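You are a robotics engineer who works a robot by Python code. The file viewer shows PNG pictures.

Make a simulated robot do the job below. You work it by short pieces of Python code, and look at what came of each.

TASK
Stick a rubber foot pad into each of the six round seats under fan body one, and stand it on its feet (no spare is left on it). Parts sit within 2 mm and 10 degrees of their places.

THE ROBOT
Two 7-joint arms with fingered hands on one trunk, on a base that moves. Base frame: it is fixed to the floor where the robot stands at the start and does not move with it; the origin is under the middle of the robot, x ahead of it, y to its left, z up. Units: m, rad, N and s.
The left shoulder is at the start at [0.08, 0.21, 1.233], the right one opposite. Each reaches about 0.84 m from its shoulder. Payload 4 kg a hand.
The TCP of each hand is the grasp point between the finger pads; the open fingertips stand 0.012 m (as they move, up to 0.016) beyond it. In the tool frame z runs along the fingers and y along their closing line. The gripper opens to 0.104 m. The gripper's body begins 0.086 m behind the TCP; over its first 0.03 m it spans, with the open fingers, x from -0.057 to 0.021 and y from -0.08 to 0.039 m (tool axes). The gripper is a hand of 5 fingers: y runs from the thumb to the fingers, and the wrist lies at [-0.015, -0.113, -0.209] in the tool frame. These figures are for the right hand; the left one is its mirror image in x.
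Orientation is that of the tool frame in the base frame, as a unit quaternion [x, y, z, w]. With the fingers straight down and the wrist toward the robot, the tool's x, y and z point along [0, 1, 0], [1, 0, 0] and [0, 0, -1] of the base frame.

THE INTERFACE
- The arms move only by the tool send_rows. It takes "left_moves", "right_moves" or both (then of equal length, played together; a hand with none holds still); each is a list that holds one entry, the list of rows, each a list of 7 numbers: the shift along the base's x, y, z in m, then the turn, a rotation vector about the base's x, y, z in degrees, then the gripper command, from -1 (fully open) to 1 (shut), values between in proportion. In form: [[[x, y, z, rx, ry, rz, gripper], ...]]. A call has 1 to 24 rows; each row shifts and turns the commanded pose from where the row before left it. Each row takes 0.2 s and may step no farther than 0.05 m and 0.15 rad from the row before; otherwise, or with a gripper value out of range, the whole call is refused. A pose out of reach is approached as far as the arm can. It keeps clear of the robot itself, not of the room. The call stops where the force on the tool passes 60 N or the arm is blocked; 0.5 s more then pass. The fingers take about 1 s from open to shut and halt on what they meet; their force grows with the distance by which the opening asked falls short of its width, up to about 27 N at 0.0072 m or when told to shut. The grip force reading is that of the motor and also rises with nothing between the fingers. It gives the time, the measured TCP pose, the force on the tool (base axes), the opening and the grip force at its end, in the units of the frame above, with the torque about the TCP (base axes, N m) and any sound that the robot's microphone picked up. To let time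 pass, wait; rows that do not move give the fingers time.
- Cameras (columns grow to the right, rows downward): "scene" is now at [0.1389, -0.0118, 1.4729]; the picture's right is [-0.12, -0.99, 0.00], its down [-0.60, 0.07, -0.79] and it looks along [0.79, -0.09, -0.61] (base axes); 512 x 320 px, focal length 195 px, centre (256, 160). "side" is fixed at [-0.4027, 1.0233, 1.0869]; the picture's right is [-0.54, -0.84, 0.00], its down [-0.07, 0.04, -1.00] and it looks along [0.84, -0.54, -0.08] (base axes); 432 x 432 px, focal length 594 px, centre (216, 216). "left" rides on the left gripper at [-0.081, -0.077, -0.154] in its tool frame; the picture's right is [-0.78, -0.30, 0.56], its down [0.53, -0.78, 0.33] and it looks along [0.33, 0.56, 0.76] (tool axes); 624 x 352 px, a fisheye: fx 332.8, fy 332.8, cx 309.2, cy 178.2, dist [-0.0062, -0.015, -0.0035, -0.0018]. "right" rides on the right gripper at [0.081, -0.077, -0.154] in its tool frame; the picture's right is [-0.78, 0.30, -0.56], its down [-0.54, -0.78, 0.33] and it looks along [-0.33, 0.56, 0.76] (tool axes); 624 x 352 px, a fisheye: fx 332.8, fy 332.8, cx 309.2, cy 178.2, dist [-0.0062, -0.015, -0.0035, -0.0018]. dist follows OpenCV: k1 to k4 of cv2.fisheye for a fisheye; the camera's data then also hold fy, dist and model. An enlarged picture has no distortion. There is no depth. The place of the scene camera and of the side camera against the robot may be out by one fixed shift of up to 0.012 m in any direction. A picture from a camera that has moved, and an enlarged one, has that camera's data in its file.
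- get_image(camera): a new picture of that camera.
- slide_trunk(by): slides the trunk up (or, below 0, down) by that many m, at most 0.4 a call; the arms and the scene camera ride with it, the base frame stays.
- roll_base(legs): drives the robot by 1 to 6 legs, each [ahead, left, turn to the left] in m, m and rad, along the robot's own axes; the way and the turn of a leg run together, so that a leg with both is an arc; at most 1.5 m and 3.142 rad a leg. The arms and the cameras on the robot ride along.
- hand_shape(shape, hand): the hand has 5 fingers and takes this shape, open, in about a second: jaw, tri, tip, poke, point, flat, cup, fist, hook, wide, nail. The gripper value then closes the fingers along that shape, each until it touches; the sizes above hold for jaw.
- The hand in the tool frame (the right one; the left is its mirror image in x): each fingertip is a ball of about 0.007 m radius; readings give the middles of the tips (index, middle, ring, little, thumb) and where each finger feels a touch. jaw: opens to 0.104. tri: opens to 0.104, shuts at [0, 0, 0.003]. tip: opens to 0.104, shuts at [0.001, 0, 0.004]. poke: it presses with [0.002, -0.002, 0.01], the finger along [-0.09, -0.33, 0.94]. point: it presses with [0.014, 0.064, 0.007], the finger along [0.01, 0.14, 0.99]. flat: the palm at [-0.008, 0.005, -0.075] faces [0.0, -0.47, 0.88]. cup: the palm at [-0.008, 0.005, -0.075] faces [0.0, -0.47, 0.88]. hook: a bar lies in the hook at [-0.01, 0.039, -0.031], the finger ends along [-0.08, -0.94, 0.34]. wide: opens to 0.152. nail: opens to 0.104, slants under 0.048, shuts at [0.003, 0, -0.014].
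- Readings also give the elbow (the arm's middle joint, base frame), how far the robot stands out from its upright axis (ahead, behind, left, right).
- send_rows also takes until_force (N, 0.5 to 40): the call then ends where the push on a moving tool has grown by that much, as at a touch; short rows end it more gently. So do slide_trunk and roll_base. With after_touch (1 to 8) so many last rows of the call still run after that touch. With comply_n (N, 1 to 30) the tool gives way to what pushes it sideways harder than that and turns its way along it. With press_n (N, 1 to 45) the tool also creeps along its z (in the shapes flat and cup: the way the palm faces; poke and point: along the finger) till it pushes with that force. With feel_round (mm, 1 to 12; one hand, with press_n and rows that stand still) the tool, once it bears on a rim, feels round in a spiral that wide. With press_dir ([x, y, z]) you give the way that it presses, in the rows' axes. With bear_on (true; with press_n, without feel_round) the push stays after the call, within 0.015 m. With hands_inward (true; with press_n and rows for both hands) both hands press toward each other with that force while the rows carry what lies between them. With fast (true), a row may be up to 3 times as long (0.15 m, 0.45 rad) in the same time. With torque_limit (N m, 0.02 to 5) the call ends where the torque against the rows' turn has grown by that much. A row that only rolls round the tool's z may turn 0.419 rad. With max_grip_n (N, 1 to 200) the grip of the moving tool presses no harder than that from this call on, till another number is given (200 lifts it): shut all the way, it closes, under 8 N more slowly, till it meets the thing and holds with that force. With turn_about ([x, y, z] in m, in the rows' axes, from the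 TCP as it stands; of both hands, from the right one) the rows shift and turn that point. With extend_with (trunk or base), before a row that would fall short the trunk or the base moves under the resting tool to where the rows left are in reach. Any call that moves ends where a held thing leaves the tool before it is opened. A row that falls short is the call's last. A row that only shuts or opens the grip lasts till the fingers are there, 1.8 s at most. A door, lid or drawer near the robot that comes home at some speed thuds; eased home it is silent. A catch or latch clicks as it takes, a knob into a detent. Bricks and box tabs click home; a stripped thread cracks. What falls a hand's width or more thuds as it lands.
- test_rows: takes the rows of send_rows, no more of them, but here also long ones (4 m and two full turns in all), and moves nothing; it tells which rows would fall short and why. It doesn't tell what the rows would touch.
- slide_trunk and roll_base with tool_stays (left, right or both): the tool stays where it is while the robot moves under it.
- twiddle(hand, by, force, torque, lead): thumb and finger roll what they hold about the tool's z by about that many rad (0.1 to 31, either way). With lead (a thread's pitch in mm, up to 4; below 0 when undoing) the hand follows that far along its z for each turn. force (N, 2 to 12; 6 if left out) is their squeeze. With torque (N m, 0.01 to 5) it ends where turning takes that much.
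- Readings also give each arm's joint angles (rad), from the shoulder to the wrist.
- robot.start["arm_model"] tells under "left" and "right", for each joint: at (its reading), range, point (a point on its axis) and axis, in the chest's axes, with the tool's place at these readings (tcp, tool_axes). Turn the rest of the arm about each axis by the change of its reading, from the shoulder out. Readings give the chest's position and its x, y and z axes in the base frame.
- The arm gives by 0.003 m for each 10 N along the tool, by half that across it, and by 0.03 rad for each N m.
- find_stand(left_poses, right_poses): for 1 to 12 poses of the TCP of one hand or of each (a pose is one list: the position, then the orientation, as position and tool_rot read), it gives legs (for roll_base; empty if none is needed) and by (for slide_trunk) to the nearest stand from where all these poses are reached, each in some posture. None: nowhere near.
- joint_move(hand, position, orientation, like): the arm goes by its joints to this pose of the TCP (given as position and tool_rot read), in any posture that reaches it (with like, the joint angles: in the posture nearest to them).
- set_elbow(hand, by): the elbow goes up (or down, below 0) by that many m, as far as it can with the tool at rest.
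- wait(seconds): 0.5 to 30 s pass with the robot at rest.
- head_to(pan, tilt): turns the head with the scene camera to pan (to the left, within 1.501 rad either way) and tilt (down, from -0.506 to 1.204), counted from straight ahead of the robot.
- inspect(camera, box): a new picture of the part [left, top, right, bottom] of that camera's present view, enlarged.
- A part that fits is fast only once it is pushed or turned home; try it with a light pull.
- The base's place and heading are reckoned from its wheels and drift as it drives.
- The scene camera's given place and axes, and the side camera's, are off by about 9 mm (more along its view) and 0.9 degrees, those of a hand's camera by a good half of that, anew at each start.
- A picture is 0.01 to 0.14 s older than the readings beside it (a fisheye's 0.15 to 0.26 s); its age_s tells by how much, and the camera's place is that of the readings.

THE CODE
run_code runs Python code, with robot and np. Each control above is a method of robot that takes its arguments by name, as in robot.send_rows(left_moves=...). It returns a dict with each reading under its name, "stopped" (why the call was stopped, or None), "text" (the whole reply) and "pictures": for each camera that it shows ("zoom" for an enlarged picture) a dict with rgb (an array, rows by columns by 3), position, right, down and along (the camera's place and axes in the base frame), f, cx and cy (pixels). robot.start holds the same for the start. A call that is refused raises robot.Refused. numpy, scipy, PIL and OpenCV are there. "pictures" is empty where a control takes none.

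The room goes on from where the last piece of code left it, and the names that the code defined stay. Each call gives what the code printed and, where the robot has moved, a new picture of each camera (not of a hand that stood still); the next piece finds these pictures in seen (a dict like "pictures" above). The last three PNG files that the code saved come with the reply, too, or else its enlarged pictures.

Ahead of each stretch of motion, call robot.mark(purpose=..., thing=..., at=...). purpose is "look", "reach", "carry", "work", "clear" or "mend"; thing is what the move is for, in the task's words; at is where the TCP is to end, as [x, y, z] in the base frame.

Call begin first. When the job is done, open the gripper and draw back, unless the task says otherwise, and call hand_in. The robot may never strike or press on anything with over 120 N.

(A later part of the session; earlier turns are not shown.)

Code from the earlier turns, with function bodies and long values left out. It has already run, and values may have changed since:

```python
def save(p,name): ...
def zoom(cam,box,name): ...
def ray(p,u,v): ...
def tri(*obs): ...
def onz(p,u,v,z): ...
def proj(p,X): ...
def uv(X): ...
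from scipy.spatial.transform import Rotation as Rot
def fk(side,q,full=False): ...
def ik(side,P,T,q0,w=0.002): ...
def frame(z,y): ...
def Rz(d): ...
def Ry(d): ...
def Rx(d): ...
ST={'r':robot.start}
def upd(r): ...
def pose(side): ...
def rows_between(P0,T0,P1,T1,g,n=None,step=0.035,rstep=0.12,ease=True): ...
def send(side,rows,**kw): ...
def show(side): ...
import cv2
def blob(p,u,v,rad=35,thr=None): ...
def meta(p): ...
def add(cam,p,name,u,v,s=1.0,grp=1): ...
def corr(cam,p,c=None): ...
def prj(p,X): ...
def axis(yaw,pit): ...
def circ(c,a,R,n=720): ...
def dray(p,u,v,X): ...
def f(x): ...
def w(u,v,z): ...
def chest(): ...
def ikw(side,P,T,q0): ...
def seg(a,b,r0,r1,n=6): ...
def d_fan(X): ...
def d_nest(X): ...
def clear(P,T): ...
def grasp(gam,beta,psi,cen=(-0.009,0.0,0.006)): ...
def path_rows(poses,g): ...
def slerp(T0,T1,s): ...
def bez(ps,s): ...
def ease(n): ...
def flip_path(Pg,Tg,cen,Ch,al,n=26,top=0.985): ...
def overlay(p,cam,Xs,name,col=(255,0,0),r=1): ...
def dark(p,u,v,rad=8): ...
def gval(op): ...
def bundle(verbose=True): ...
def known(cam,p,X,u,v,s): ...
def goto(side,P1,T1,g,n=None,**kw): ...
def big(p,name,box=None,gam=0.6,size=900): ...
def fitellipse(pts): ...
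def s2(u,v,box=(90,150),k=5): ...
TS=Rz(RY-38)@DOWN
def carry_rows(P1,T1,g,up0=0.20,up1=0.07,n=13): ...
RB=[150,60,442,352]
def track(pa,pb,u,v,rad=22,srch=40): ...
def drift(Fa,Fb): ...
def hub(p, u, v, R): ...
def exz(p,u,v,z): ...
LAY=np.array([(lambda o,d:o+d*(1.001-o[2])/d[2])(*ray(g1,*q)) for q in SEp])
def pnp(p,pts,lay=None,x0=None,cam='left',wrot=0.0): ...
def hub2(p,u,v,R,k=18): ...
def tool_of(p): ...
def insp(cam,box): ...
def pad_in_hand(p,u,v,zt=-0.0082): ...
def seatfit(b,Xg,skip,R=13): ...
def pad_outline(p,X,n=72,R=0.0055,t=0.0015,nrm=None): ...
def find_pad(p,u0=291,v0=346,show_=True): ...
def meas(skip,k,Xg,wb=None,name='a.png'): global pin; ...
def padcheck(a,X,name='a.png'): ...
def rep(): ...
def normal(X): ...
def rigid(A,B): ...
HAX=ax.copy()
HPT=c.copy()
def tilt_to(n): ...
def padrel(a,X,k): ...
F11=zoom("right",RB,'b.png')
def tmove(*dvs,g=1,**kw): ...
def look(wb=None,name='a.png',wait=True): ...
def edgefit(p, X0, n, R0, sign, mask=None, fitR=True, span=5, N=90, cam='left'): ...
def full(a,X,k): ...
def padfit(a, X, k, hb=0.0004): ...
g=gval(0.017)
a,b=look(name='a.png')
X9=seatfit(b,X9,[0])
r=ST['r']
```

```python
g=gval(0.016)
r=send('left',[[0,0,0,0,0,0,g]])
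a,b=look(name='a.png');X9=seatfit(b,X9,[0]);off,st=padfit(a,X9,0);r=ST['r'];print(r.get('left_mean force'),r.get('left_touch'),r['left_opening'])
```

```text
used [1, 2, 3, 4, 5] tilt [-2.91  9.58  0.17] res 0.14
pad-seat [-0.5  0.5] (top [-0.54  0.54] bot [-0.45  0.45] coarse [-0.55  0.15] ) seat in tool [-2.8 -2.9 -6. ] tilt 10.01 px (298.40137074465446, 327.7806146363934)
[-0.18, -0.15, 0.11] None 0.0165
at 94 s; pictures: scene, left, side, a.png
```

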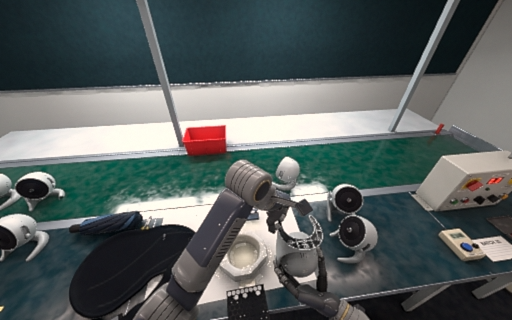

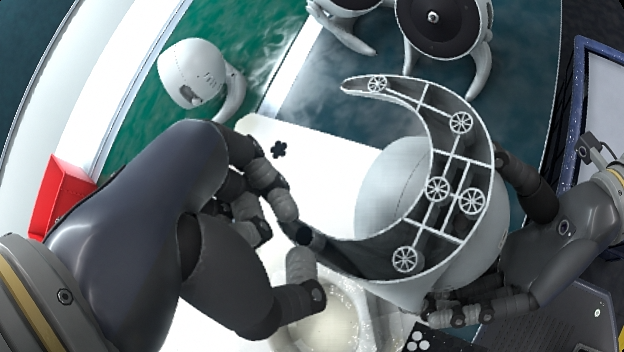

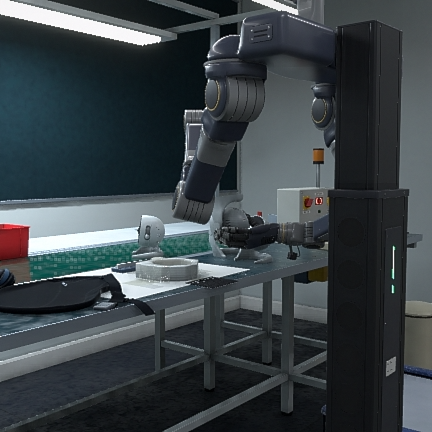

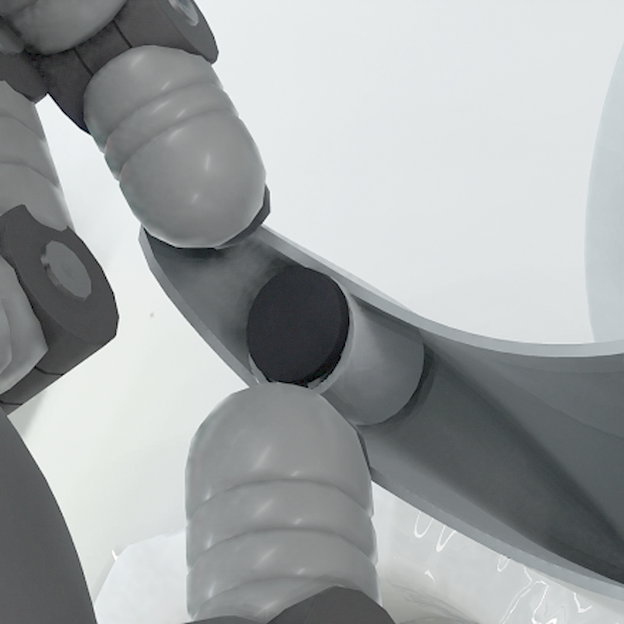

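```python
robot.mark(purpose="work",thing="rubber foot pad",at=list(map(float,X9[0]+normal(X9)*0.0115)))
r=tmove((0,0,-6),(0,0,-14),(0,0,-12),g=g)
r=upd(robot.hand_shape(shape="poke",hand="left"))
a,b=look(name='a.png');save(b,'b.png');X9=seatfit(b,X9,[0]);off,st=padfit(a,X9,0);show('left')
```

```text
used [1, 2, 3, 4, 5] tilt [-2.86  9.61  0.21] res 0.1
pad-seat [-1.38 -1.29] (top [-1.99 -1.08] bot [-0.77 -1.49] coarse [-1.53 -1.08] ) seat in tool [-3.  -2.8 26.8] tilt 10.03 px (482.54991451730996, 390.6683768531529)
left {'position': [1.0762, 0.1328, 1.0188], 'tool_rot': [0.816, 0.571, -0.081, -0.027], 'wrist_force': [-0.3, -0.1, -0.6], 'mean force': [-0.18, -0.09, -0.17], 'ft_torque': [-0.03, 0.0, -0.02], 'opening': 0.0003, 'grip_force': 0.1, 'shape': 'poke', 'fingertips': [[-0.0026, 0.0005, 0.0032], [0.0093, -0.0042, -0.0468], [0.025, -0.0066, -0.0551], [0.0372, -0.0086, -0.0622], [-0.0057, -0.0033, -0.0414]], 'joint angles': [-0.405, 0.848, -0.328, 1.538, 0.323, -1.812, 0.232], 'elbow': [0.8362, 0.3116, 1.02]}
at 97 s; pictures: scene, left, side, a.png, b.png
```

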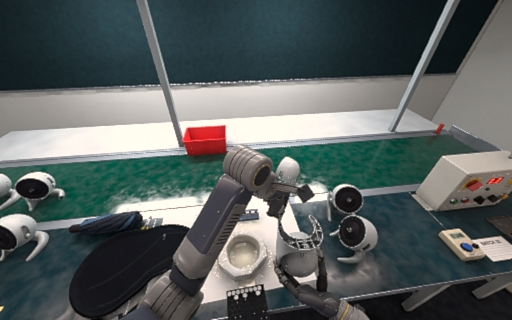

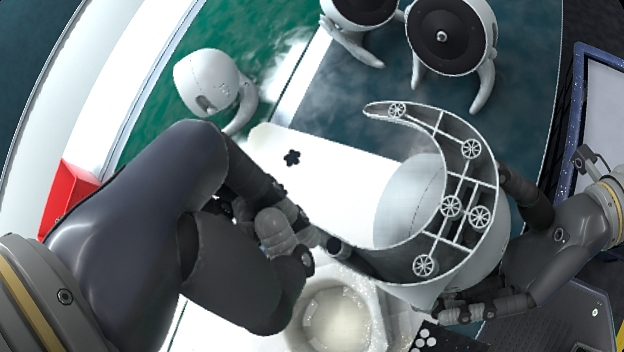

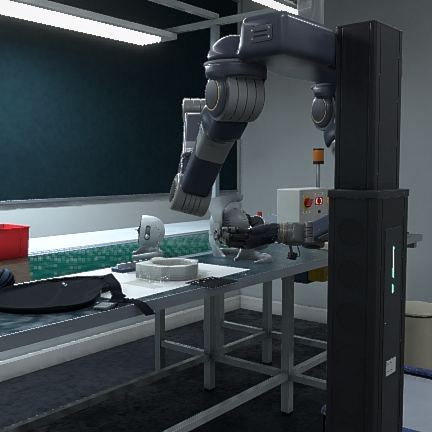

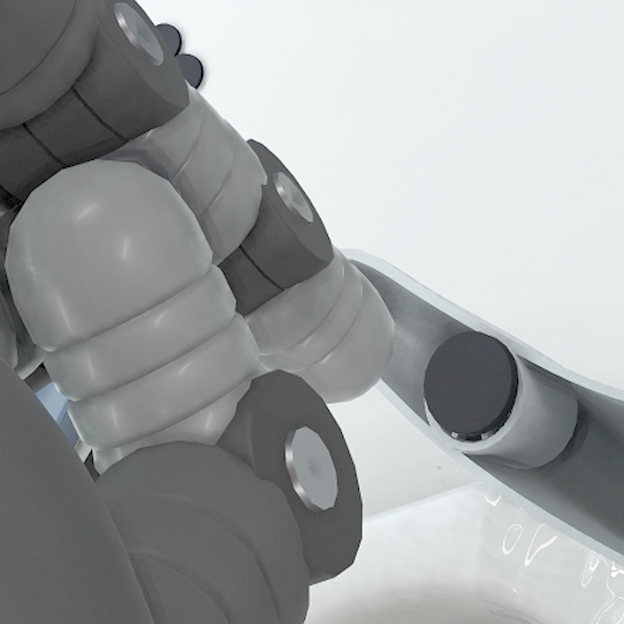

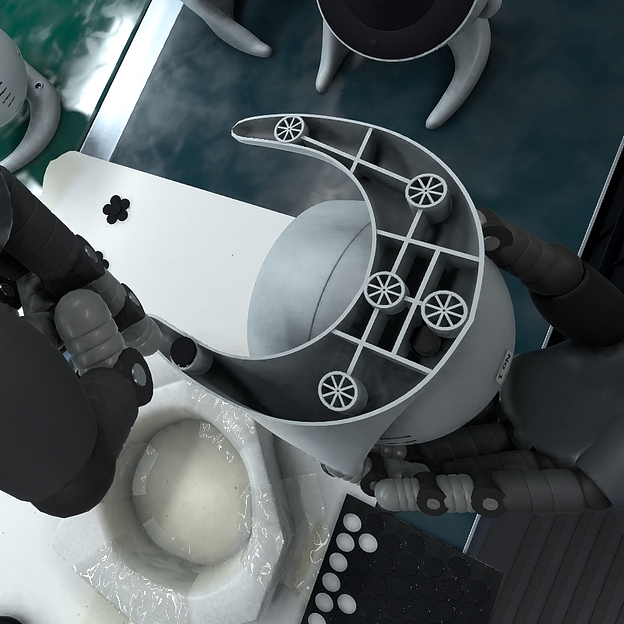

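```python
def find_pad(p,u0=291,v0=346,X=None,nrm=None,k=22):
    im=cv2.GaussianBlur(np.array(p['rgb']).astype('float32').mean(2),(0,0),0.8)
    P,T=tool_of(p)
    if X is None: X=P+T@pad_in_hand(p,u0,v0);nrm=-T[:,2]+1e-6
    h=pad_outline(p,X,nrm=nrm)-[u0,v0]
    h=np.r_[h,h[:1]];s=np.r_[0,np.cumsum(np.linalg.norm(np.diff(h,axis=0),axis=1))];t=np.linspace(0,s[-1],120,endpoint=False)
    h=np.c_[np.interp(t,s,h[:,0]),np.interp(t,s,h[:,1])];h=h[h[:,1]<2];n=h/np.linalg.norm(h,axis=1)[:,None]
    lg=np.log(im+4)
    def sm(Q): return cv2.remap(lg,Q[:,0].astype('float32')[None],Q[:,1].astype('float32')[None],cv2.INTER_LINEAR)[0]
    best=max(((sm(h+[u,v]+1.5*n)-sm(h+[u,v]-1.5*n)).clip(-1,0.9).mean(),u,v) for u in np.arange(u0-k,u0+k,.5) for v in np.arange(v0-k,v0+k,.5))
    return best[1],best[2],round(float(best[0]),2)
def padfit(a,X,k,hb=0.0004):
    n=normal(X);P,T=tool_of(a);q=corr('left',a);X0=X[k]+n*(hb+.00075);u,v,sc=find_pad(a,*prj(q,X0),X=X0,nrm=n)
    o,d=ray(q,u,v);Y=o+d*((X0-o)@n)/(d@n)
    C2,_,e2=edgefit(a,Y+n*.00075,n,0.0055,1,mask=lambda d:d[0]<-0.33*d[1] and d[1]<3,span=3,fitR=False)
    C3,_,e3=edgefit(a,Y-n*.00075,n,0.0055,1,mask=lambda d:d[0]>-0.33*d[1] and d[1]<15,span=3,fitR=False)
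    o2=(T.T@(C2-X[k])*1000)[:2];o3=(T.T@(C3-X[k])*1000)[:2];off=(o2+o3)/2
    st=T.T@(X[k]-P)*1000
    print('pad-seat',off.round(2),'(top',o2.round(2),'bot',o3.round(2),'coarse',(T.T@(Y-X[k])*1000)[:2].round(2),') seat in tool',st.round(1),'tilt',np.degrees(np.arccos(n[2])).round(2),'px',(round(float(u),1),round(float(v),1)))
    return off,st
off,st=padfit(a,X9,0)
ball=pad_in_hand(a,333,342,0.0032)*1000;print(ball)
BALL=np.array([-1.8,-1.5,3.2])
dxy=st[:2]+off-BALL[:2];gap=st[2]-1.9-(BALL[2]+7.2);print(dxy,gap)
r=tmove((dxy[0],dxy[1],gap*.5),(0,0,gap*.5-2.0),g=1)
r=tmove(*[(0,0,0.7)]*7,g=1,until_force=1.5)
a,b=look(name='a.png');X9=seatfit(b,X9,[0]);P,T=tool_of(a);print(T.T@(X9[0]-P)*1000,ST['r'].get('left_touch'),ST['r'].get('left_mean force'))
```

```text
pad-seat [-0.45  0.46] (top [-0.46  0.47] bot [-0.44  0.45] coarse [-0.47  0.5 ] ) seat in tool [-3.  -2.8 26.8] tilt 10.03 px (470.0, 382.2)
[-0.918 -0.805  3.2  ]
[-1.5989 -0.823 ] 14.475043534577933
STOPPED: stopped in row 4 (left hand): the force on the tool changed by as much as was asked; the commanded pose now lies on the row's line, as far along as the tool got
used [1, 2, 3, 4, 5] tilt [-2.85  9.56  0.29] res 0.12
[-0.8447 -2.4768 13.6329] [[-0.0061, 0.0029, 0.0112], None, None, None, None] [0.04, 0.09, 0.08]
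at 100 s; pictures: scene, left, side, a.png
```

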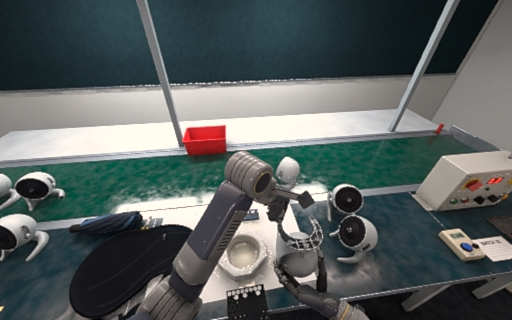

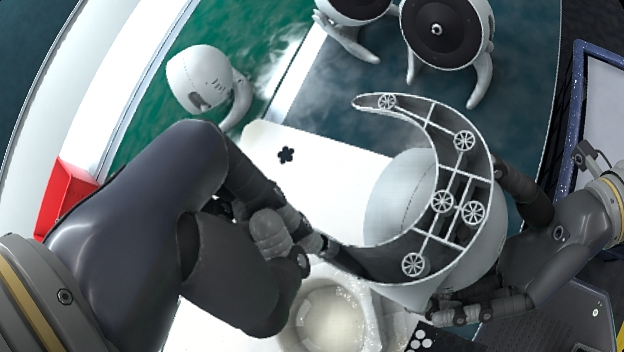

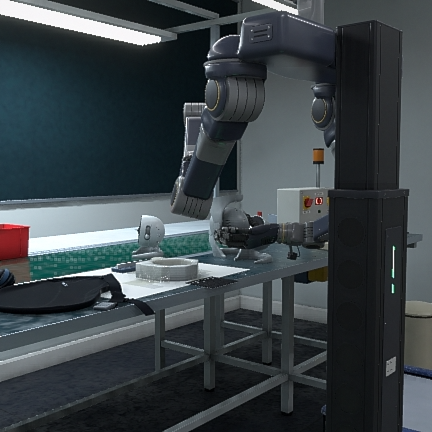

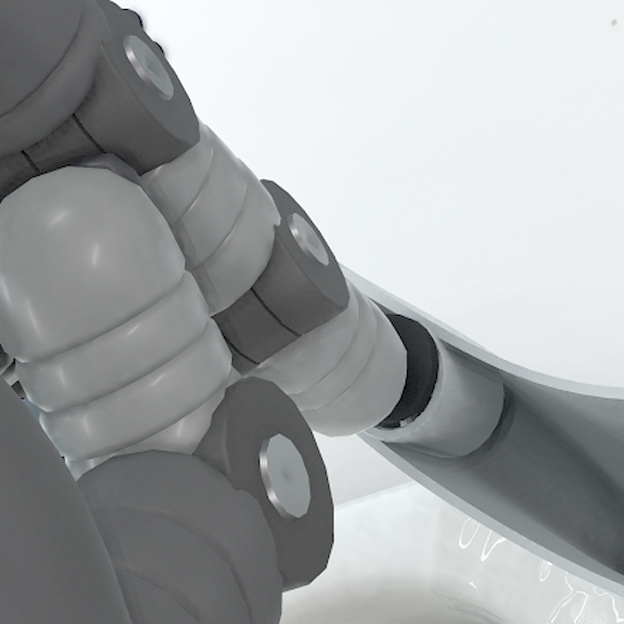

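```python
show('left');print(pad_in_hand(a,345,374,0.004)*1000)
K1=insp("left",[280,200,350,270]);big(K1,'a.png',size=624,gam=.5)
K2=zoom("side",[170,165,242,237],'b.png')
K3=zoom("scene",[255,175,335,255],'c.png')
```

```text
left {'position': [1.0706, 0.1309, 1.0083], 'tool_rot': [0.816, 0.571, -0.081, -0.027], 'wrist_force': [-0.1, 0.9, 0.4], 'mean force': [0.04, 0.09, 0.08], 'ft_torque': [0.03, 0.0, -0.01], 'opening': 0.0003, 'grip_force': 0.1, 'shape': 'poke', 'fingertips': [[-0.0029, -0.0002, 0.0034], [0.0093, -0.0042, -0.0468], [0.0258, -0.0074, -0.0561], [0.0372, -0.0086, -0.0622], [-0.0057, -0.0033, -0.0414]], 'touch': [[-0.0061, 0.0029, 0.0112], None, None, None, None], 'joint angles': [-0.407, 0.812, -0.337, 1.55, 0.311, -1.787, 0.234], 'elbow': [0.8274, 0.3077, 1.0145]}
[-0.6516 -4.134   4.    ]
at 100 s; pictures: a.png, b.png, c.png
```

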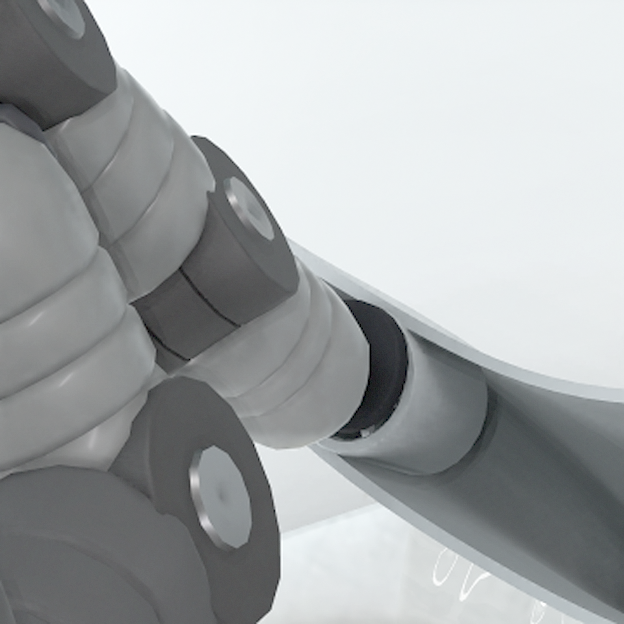

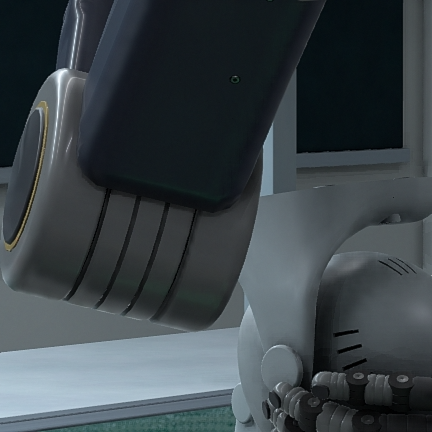

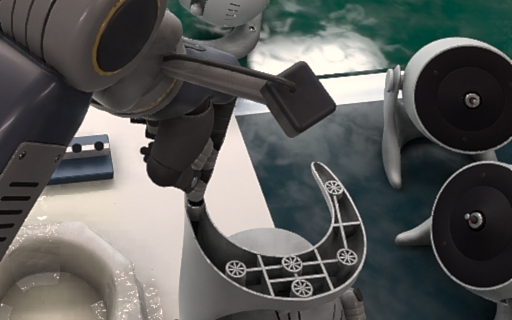

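```python
BALL=np.array([-1.2,-3.0,3.4])/1000
P,T=tool_of(a);n9=normal(X9)
PADC=X9[0]+T@np.array([-0.00045,0.00046,0])
lean=np.array([0.4,-0.92,0]);lean/=np.linalg.norm(lean)
LEAN=Rot.from_rotvec(np.cross([0,0,-1.],lean)*np.radians(18)).as_matrix()
TP=T@LEAN;print(TP[:,2])
ps=[(P,T)]+[(PADC+n9*(0.0091+h)-slerp(T,TP,s)@BALL,slerp(T,TP,s)) for s,h in((0,0.004),(.33,0.005),(.67,0.005),(1,0.004))]
r=send('left',path_rows(ps,1))
a,b=look(name='a.png');X9=seatfit(b,X9,[0]);P2,T2=tool_of(a);v=(X9[0]+(PADC-X9[0])*0+T@np.array([-0.00045,0.00046,0])-(P2+T2@BALL))*1000;print(T.T@v)
```

```text
[ 0.067  -0.2638 -0.9622]
used [1, 2, 3, 4] tilt [-2.76  9.34  0.51] res 0.07
[-0.2519 -0.3356 13.5479]
at 102 s; pictures: scene, left, side, a.png
```

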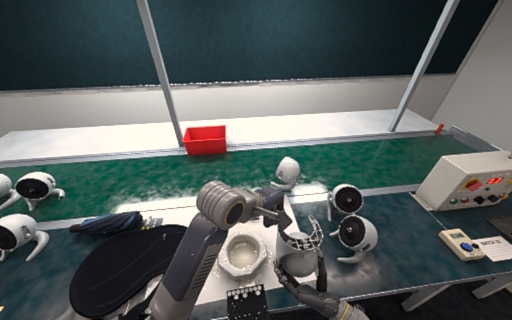

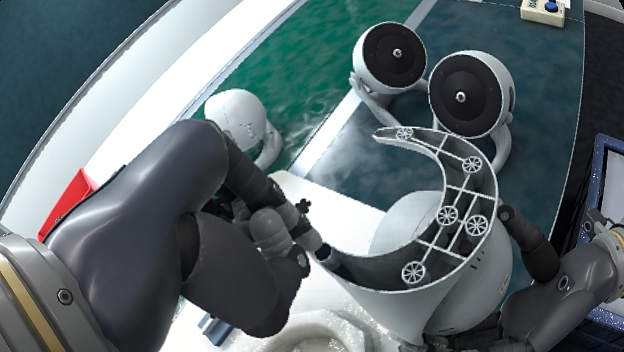

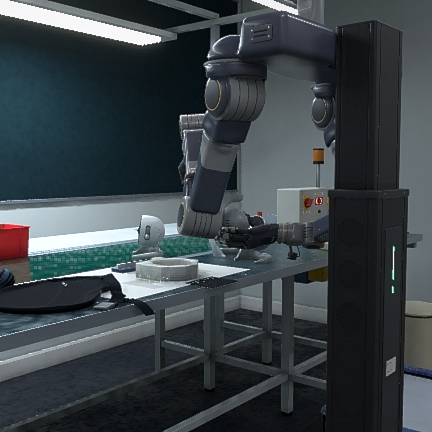

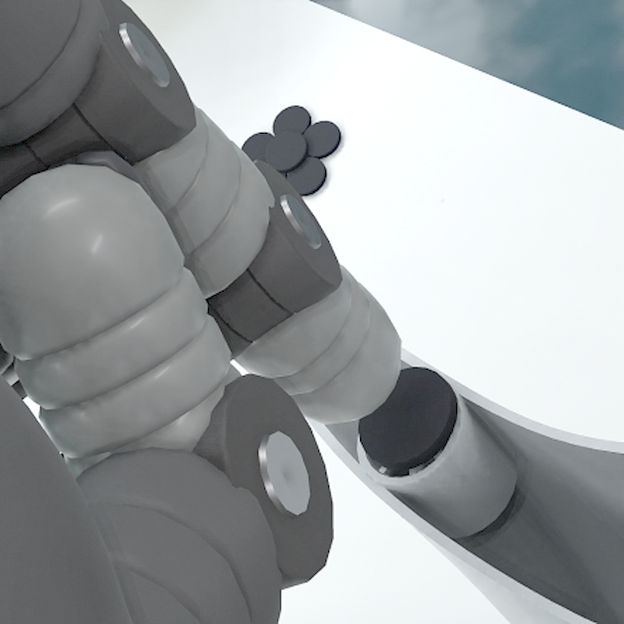

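```python
def wmove(*dvs,g=1,**kw): return send('left',[[*map(float,np.array(dv)),0,0,0,g] for dv in dvs],**kw)
def hinge_dir(X,k):
    d=HPT-X[k];d-=HAX*(d@HAX);return d/np.linalg.norm(d)
n9=normal(X9);dh=hinge_dir(X9,0);print(dh,np.degrees(np.arccos(-dh@n9)))
r=wmove(T@np.array([0,-0.0008,0])-n9*0.002,*[-n9*0.0008]*6,until_force=1.5);print(r.get('left_touch'),r['left_fingertips'][0])
r=wmove(*[dh*0.001]*5)
def state(skip,name='a.png'):
    global X9,a,b
    a,b=look(name=name);X9=seatfit(b,X9,skip);r=ST['r'];P,T=tool_of(a);n=normal(X9)
    Fx=insp("right",RB)
    print('F',r.get('left_mean force'),'Fn',round(float(np.array(r.get('left_mean force'))@n),1),'R',r.get('right_mean force'),r['right_ft_torque'],'tilt',np.degrees(np.arccos(n[2])).round(2),n.round(3),'touch',r.get('left_touch'),r['left_fingertips'][0],'led',track(F11,Fx,320,409),r['clock'])
state([0])
```

```text
[-0.5046 -0.1534 -0.8496] 22.086257197121448
STOPPED: stopped in row 7 (left hand): the force on the tool changed by as much as was asked; the commanded pose now lies on the row's line, as far along as the tool got
[[-0.0023, -0.0018, 0.008], None, None, None, None] [-0.0028, -0.0006, 0.0027]
used [1, 2, 3, 4] tilt [-3.28 10.66  0.35] res 0.07
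F [1.61, 1.1, 3.94] Fn 4.2 R [-2.04, -1.34, -6.38] [-0.17, 0.02, 0.1] tilt 11.16 [0.185 0.058 0.981] touch [[-0.0009, 0.0011, 0.0082], None, None, None, None] [-0.002, 0.0022, 0.0038] led [-0.74 -4.69  0.99] 105.9
at 106 s; pictures: scene, left, side, a.png
```

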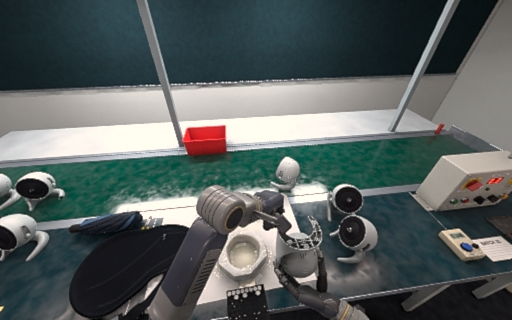

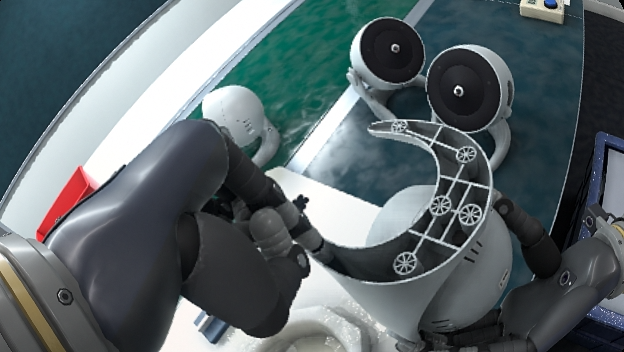

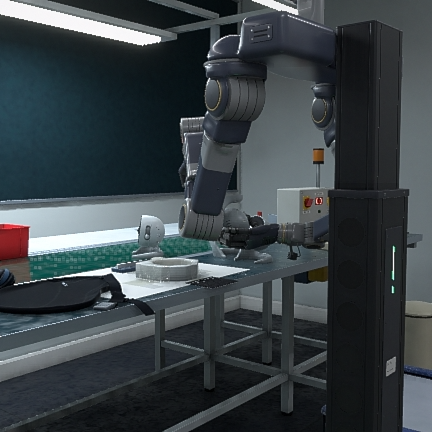

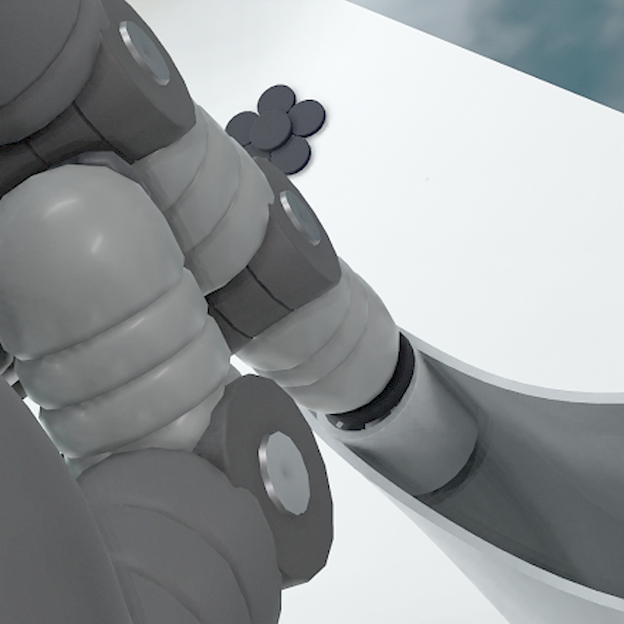

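```python
back=-np.cross(HAX,normal(X9));back/=np.linalg.norm(back);print(back)
r=wmove(*[dh*0.001+back*0.0003]*6)
state([0])
```

```text
[-0.9257 -0.325   0.1934]
used [3, 4] tilt [ 9.49  7.   12.68] res 0.0
F [4.21, 3.28, 6.97] Fn 6.9 R [-4.15, -2.89, -9.92] [-0.23, -0.08, 0.14] tilt 11.77 [ 0.139 -0.15   0.979] touch [[-0.0008, -0.0015, 0.0083], None, None, None, None] [-0.0019, -0.0009, 0.0029] led [-5.98 -5.11  0.99] 107.6
at 108 s; pictures: scene, left, side, a.png
```

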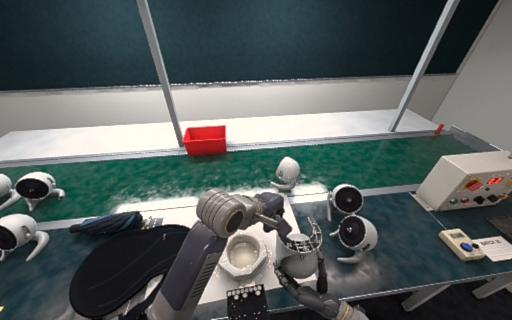

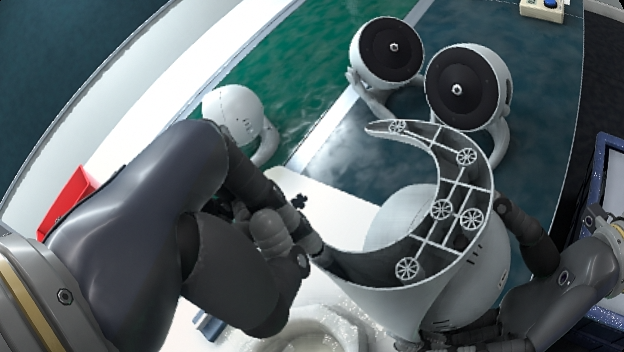

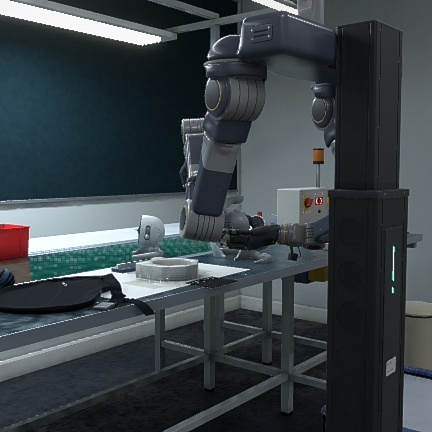

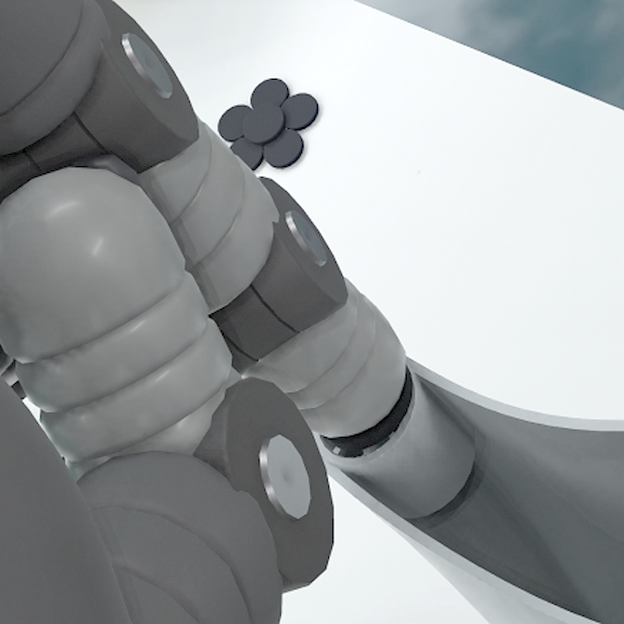

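```python
def seatfit(b,Xg,skip,R=None,quiet=False,k=18):
    q=corr('left',b);im=cv2.GaussianBlur(np.array(b['rgb']).astype('float32').mean(2),(0,0),0.8)
    n=normal(Xg);idx=[i for i in range(6) if i not in skip and (np.abs(prj(q,Xg[i])-312)<290).all()]
    # joint search for a common shift, by point symmetry
    maps={}
    for i in idx:
        c=prj(q,Xg[i]);rad=np.linalg.norm(prj(q,circ(Xg[i],n,0.0055,24))-c,axis=1).min();Ri=int(np.clip(rad,7,30))
        yy,xx=np.mgrid[-Ri:Ri+1,-Ri:Ri+1];m=xx**2+yy**2<=Ri*Ri;u,v=np.round(c).astype(int);K=k+14;M=np.zeros((2*K+1,2*K+1))
        for j in range(-K,K+1):
            for i_ in range(-K,K+1):
                if v+j-Ri<0 or u+i_-Ri<0: continue
                A=im[v+j-Ri:v+j+Ri+1,u+i_-Ri:u+i_+Ri+1]
                if A.shape!=m.shape: continue
                B=A[::-1,::-1][m];A=A[m];mu=A.mean();A=A-mu;B=B-mu
                if A.std()>12: M[j+K,i_+K]=(A@B)/(A@A+1e-6)
        maps[i]=(M,u,v,Ri)
    tot=sum(cv2.dilate(np.clip(M,0,1).astype('float32')**4,np.ones((11,11),'uint8')) for M,_,_,_ in maps.values())
    tot=cv2.GaussianBlur(tot,(0,0),2);j,i_=np.unravel_index(tot.argmax(),tot.shape);o={}
    for i,(M,u,v,Ri) in maps.items():
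        j0,i0=max(j-7,0),max(i_-7,0);S=M[j0:j+8,i0:i_+8];jj,ii=np.unravel_index(S.argmax(),S.shape)
        h=hub(b,int(u+i0+ii-K),int(v+j0+jj-K),Ri)
        if h[2]>0.85:o[i]=h
    R_,t_=rigid(LAY,Xg);x0=np.r_[Xg.mean(0)-LAY.mean(0),R_.as_rotvec()]
    X,x,e=pnp(b,o,x0=x0)
    if not quiet: print('used',list(o),'rot',np.degrees(x[3:]).round(2),'res',np.abs(e).max().round(2))
    return X
Xg=(LAY-LAY.mean(0))@Rot.from_rotvec(np.radians([-3.28,10.66,0.35])).as_matrix().T;P,T=tool_of(a)
Xg=Xg+(P+T@BALL-normal(Xg)*0.007)-Xg[0]
X9=seatfit(b,Xg,[0]);print(normal(X9),X9[0])
```

```text
used [1, 2, 3, 4, 5] rot [-3.95  8.12  1.32] res 0.06
[0.1403 0.0704 0.9876] [1.0617 0.1289 0.9894]
at 108 s; pictures: none, as the robot has not moved
```

```python
dh=hinge_dir(X9,0);n9=normal(X9);dd=(dh-n9*0.25);dd/=np.linalg.norm(dd);print(dd)
r=wmove(*[dd*0.0012]*7,until_force=9)
state([0])
```

```text
[-0.4266 -0.1347 -0.8944]
used [1, 2, 3, 4, 5] rot [-4.36  8.7   1.57] res 0.05
F [6.46, 4.63, 12.02] Fn 13.2 R [-6.35, -4.57, -14.69] [-0.39, -0.08, 0.27] tilt 9.73 [0.15  0.078 0.986] touch [[-0.001, 0.0008, 0.0079], None, None, None, None] [-0.0015, 0.001, 0.0033] led [-6.89 -6.47  0.98] 110.0
at 110 s; pictures: scene, left, side, a.png
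```

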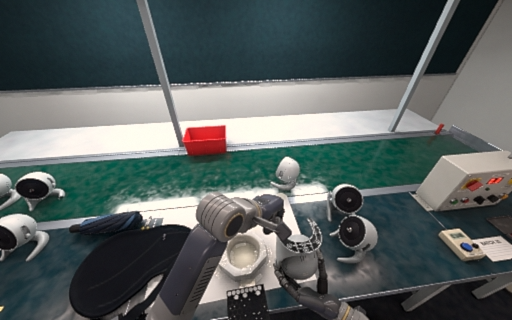

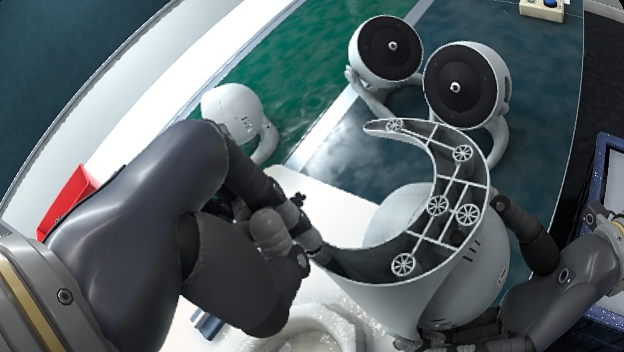

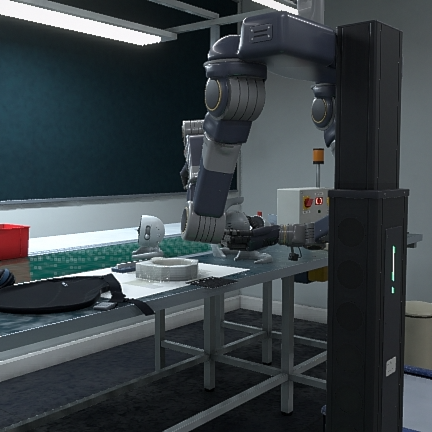

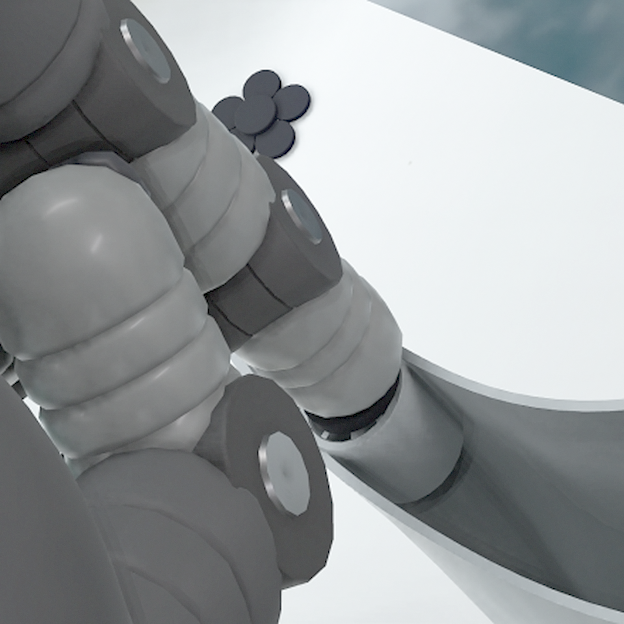

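```python
r=wmove(*[dd*0.0012]*6,until_force=8)
state([0],'b.png')
upd(robot.wait(seconds=0.8));print(ST['r']['left_mean force'])
tot=dh*0.011+back*0.0018+dd*(0.0084+0.0072)
r=wmove(*[-tot/6]*6,n9*0.003,n9*0.004)
state([0])
off,st=padfit(a,X9,0)
```

```text
used [1, 2, 3, 4] rot [-4.66 12.56  2.72] res 0.04
F [7.46, 6.39, 13.23] Fn 15.0 R [-7.5, -6.5, -16.65] [-0.44, -0.02, 0.26] tilt 13.4 [0.215 0.086 0.973] touch [[-0.0001, 0.0043, 0.0098], None, None, None, None] [-0.0019, 0.0048, 0.0037] led [-11.88 -23.79   0.98] 112.2
[8.15, 6.6, 14.28]
used [1, 2, 3, 4, 5] rot [-3.21  9.71  3.94] res 0.06
F [-0.14, 0.17, 0.21] Fn 0.2 R [-0.37, 0.38, -3.14] [-0.05, 0.03, 0.05] tilt 10.23 [0.167 0.061 0.984] touch None [-0.003, 0.0004, 0.0031] led [-19.54 -24.92   0.94] 115.6
pad-seat [-0.61  0.85] (top [-0.7   0.97] bot [-0.52  0.72] coarse [-0.58  0.77] ) seat in tool [  4.9 -11.5  20.7] tilt 10.23 px (410.1, 477.5)
at 116 s; pictures: scene, right, left, side, b.png, a.png
```

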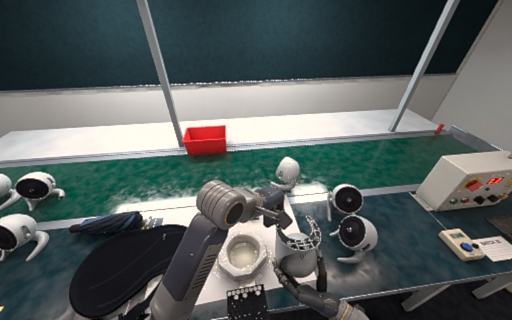

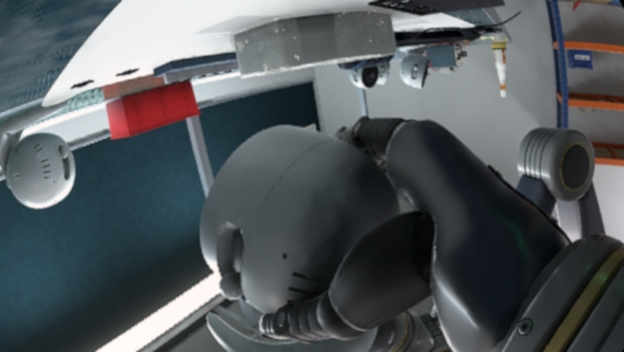

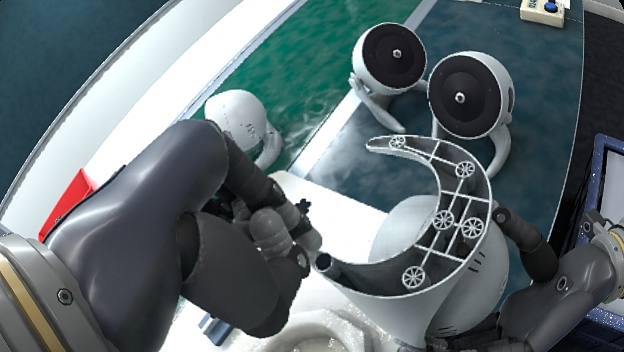

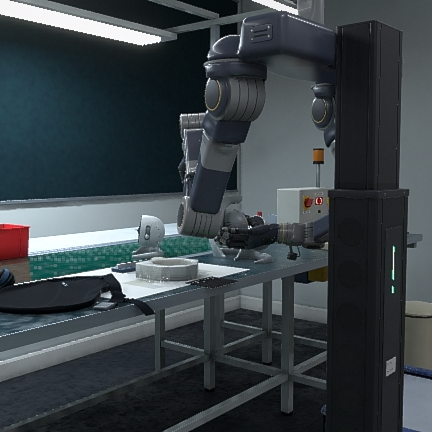

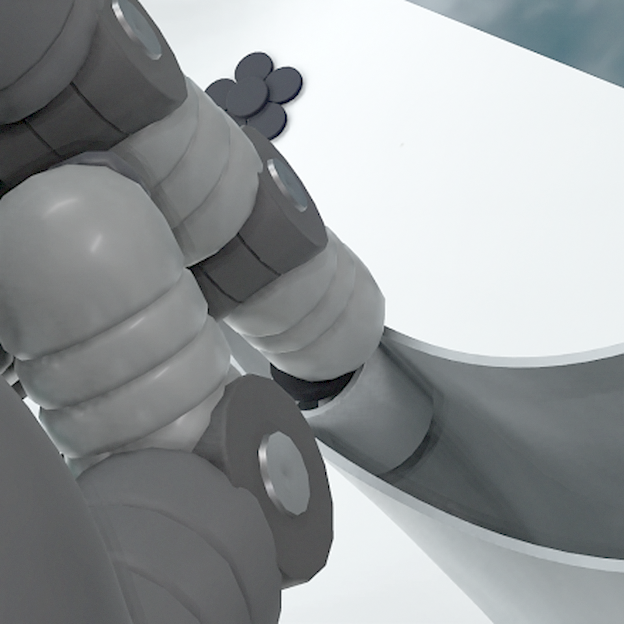

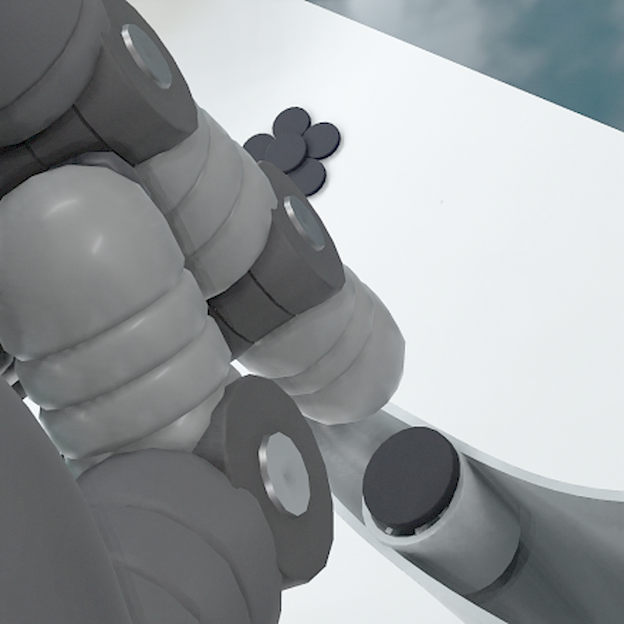

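```python
show('right')
F16=zoom("right",RB,'b.png')
n9=normal(X9)
def base_yaw(X):
    d=X[0]-X[5];return np.degrees(np.arctan2(d[1],d[0]))-90
print(base_yaw(X9),base_yaw(LAY))
Tt=tilt_to(n9)@TS
P,T=tool_of(a)
Pg=X9[0]-Tt@np.array([-0.0029,-0.003,0.024])
ps=[(P*(1-s)+Pg*s+n9*0.004*np.sin(np.pi*s),slerp(T,Tt,s)) for s in ease(4)]
r=send('left',path_rows(ps,1))
r=upd(robot.hand_shape(shape="nail",hand="left"))
g=gval(0.017)
r=tmove((0,0,0),(0,0,0),(0,0,0),(0,0,10),(0,0,10),(0,0,5),g=g)
a,b=look();X9=seatfit(b,X9,[0]);off,st=padfit(a,X9,0);print(ST['r']['left_opening'])
```

```text
right {'position': [1.0335, 0.0643, 0.9219], 'tool_rot': [-0.267, 0.444, -0.056, 0.853], 'wrist_force': [-0.1, 0.7, -3.0], 'mean force': [-0.37, 0.38, -3.14], 'ft_torque': [-0.05, 0.03, 0.05], 'opening': 0.1002, 'grip_force': 26.8, 'shape': 'wide', 'fingertips': [[0.0068, 0.0672, -0.0016], [-0.0098, 0.0622, 0.0032], [-0.0298, 0.0646, -0.0022], [-0.0438, 0.0575, -0.0195], [0.0037, -0.0517, 0.0028]], 'touch': [[0.0074, 0.0633, -0.001], [-0.0101, 0.0596, 0.0017], [-0.0284, 0.0594, -0.0038], None, [0.0043, -0.0487, -0.0015]], 'joint angles': [0.415, -0.503, 0.086, 1.714, 1.819, -1.239, 1.983], 'elbow': [0.5908, -0.0566, 0.9823]}
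21.706049436247454 17.78019192494739
used [1, 2, 3, 4, 5] rot [-3.48  9.86  3.66] res 0.1
pad-seat [-0.4  0.5] (top [-0.42  0.5 ] bot [-0.38  0.49] coarse [-0.38  0.52] ) seat in tool [-2.9 -2.6 -1.2] tilt 10.46 px (323.5, 332.0)
0.0166
at 121 s; pictures: scene, left, side, b.png, a.png
```

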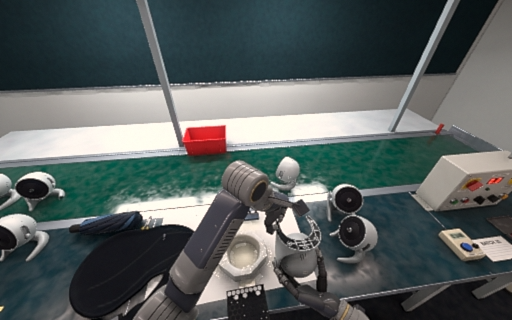

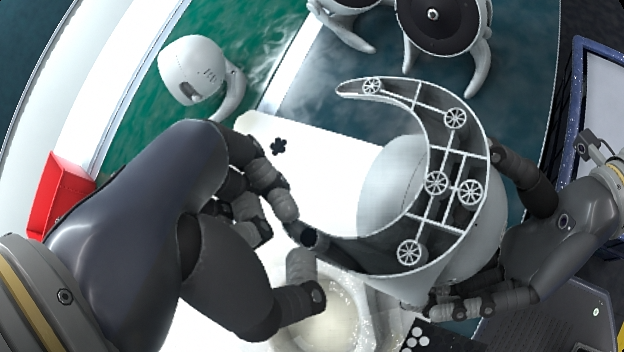

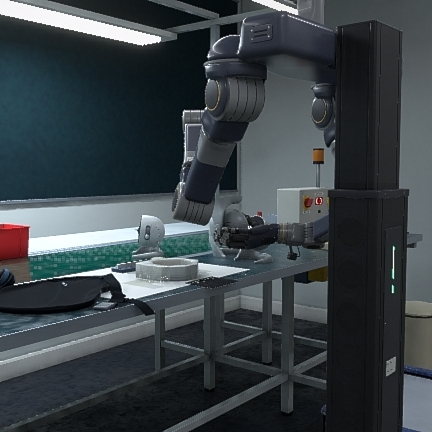

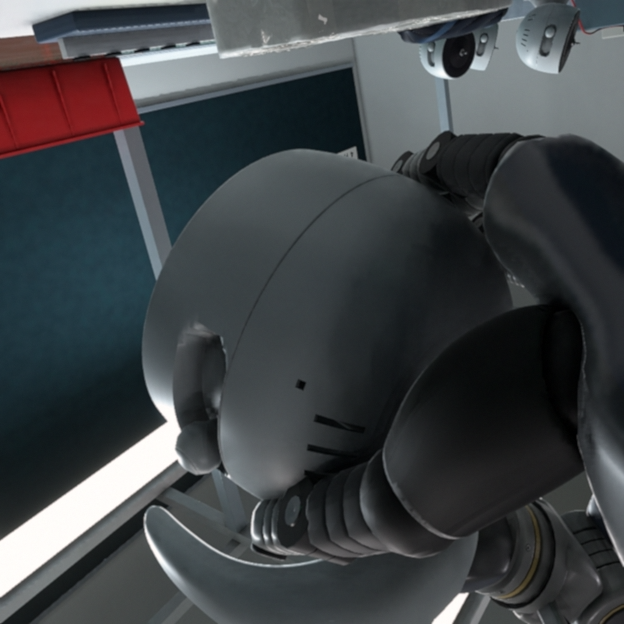

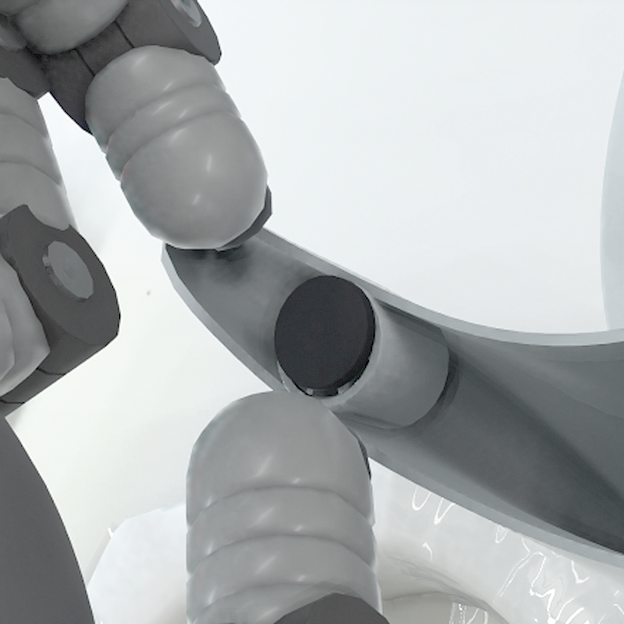

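```python
X_before=X9.copy()
r=tmove((0,-1.0,2.0),(0,-1.2,1.3),g=g)
a,b=look(name='b.png');X9=seatfit(b,X9,[0]);off,st=padfit(a,X9,0);print(ST['r'].get('left_touch'))
Fa=insp("right",RB)
r=tmove((0,-1.1,0),(0,-1.1,0),g=g)
a,b=look();X9=seatfit(b,X9,[0]);off,st=padfit(a,X9,0);print(ST['r'].get('left_touch'),ST['r']['left_mean force'])
Fb=insp("right",RB);print(track(Fa,Fb,301,385),track(Fa,Fb,155,518))
```

```text
used [1, 2, 3, 4, 5] rot [-3.53  9.75  3.67] res 0.13
pad-seat [-0.39  0.53] (top [-0.39  0.52] bot [-0.39  0.53] coarse [-0.38  0.56] ) seat in tool [-2.6 -1.2 -5.4] tilt 10.36 px (292.8, 311.5)
None
used [1, 2, 3, 4, 5] rot [-3.4   9.66  3.88] res 0.11
pad-seat [-0.39  0.52] (top [-0.41  0.53] bot [-0.37  0.52] coarse [-0.44  0.54] ) seat in tool [-2.5  0.1 -4.9] tilt 10.24 px (291.8, 301.1)
None [-0.15, -0.01, -0.21]
[-1.07 -1.91  0.99] [ 0.11 -0.93  0.99]
at 124 s; pictures: scene, left, side, b.png, a.png
```

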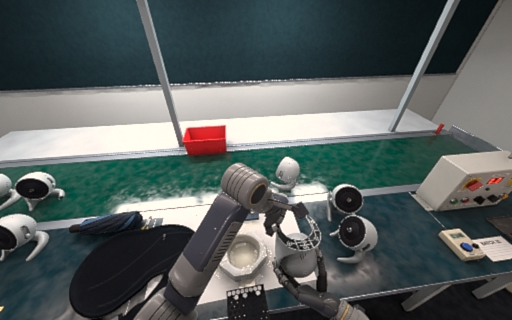

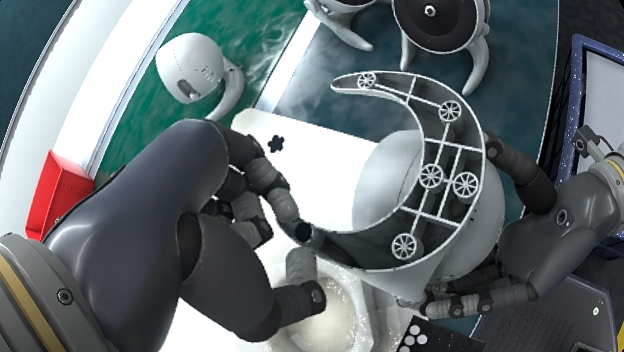

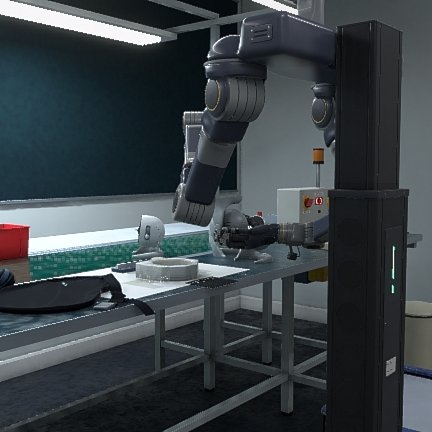

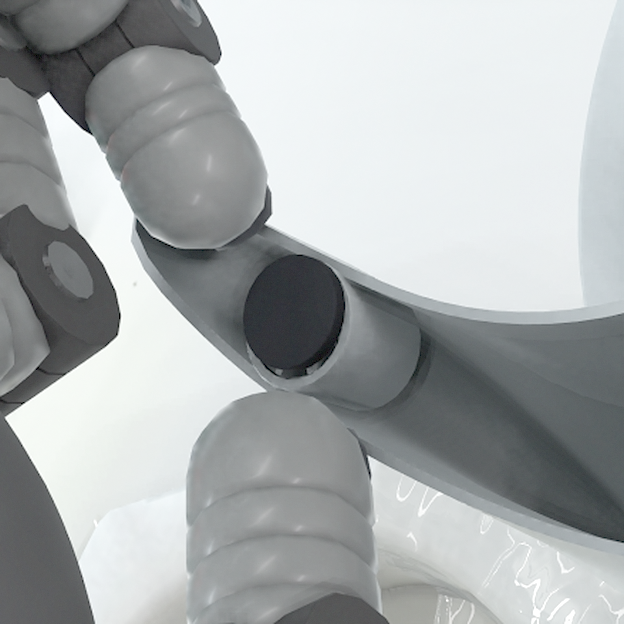

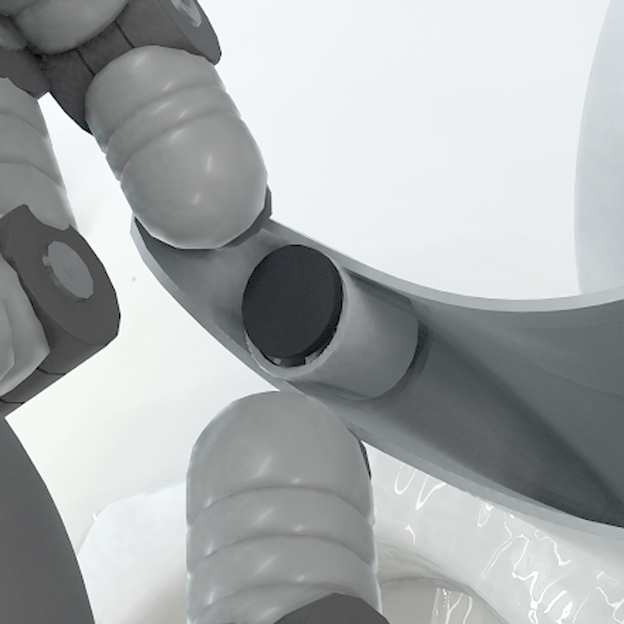

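```python
Fa=Fb
r=tmove((0,-1.1,-0.1),(0,-1.1,0),(0,-0.9,0),g=g)
a,b=look();X9=seatfit(b,X9,[0]);off,st=padfit(a,X9,0);print(ST['r'].get('left_touch'),ST['r']['left_mean force'])
Fb=insp("right",RB);print(track(Fa,Fb,301,385),track(Fa,Fb,155,518))
```

```text
used [1, 2, 3, 4, 5] rot [-3.33  9.53  3.86] res 0.08
pad-seat [-0.43  0.49] (top [-0.44  0.49] bot [-0.42  0.48] coarse [-0.38  0.52] ) seat in tool [-2.   3.4 -5.4] tilt 10.09 px (274.6, 273.6)
None [0.09, -0.14, 0.04]
[-0.11  0.13  0.99] [0.5  0.33 0.97]
at 125 s; pictures: scene, left, side, a.png
```

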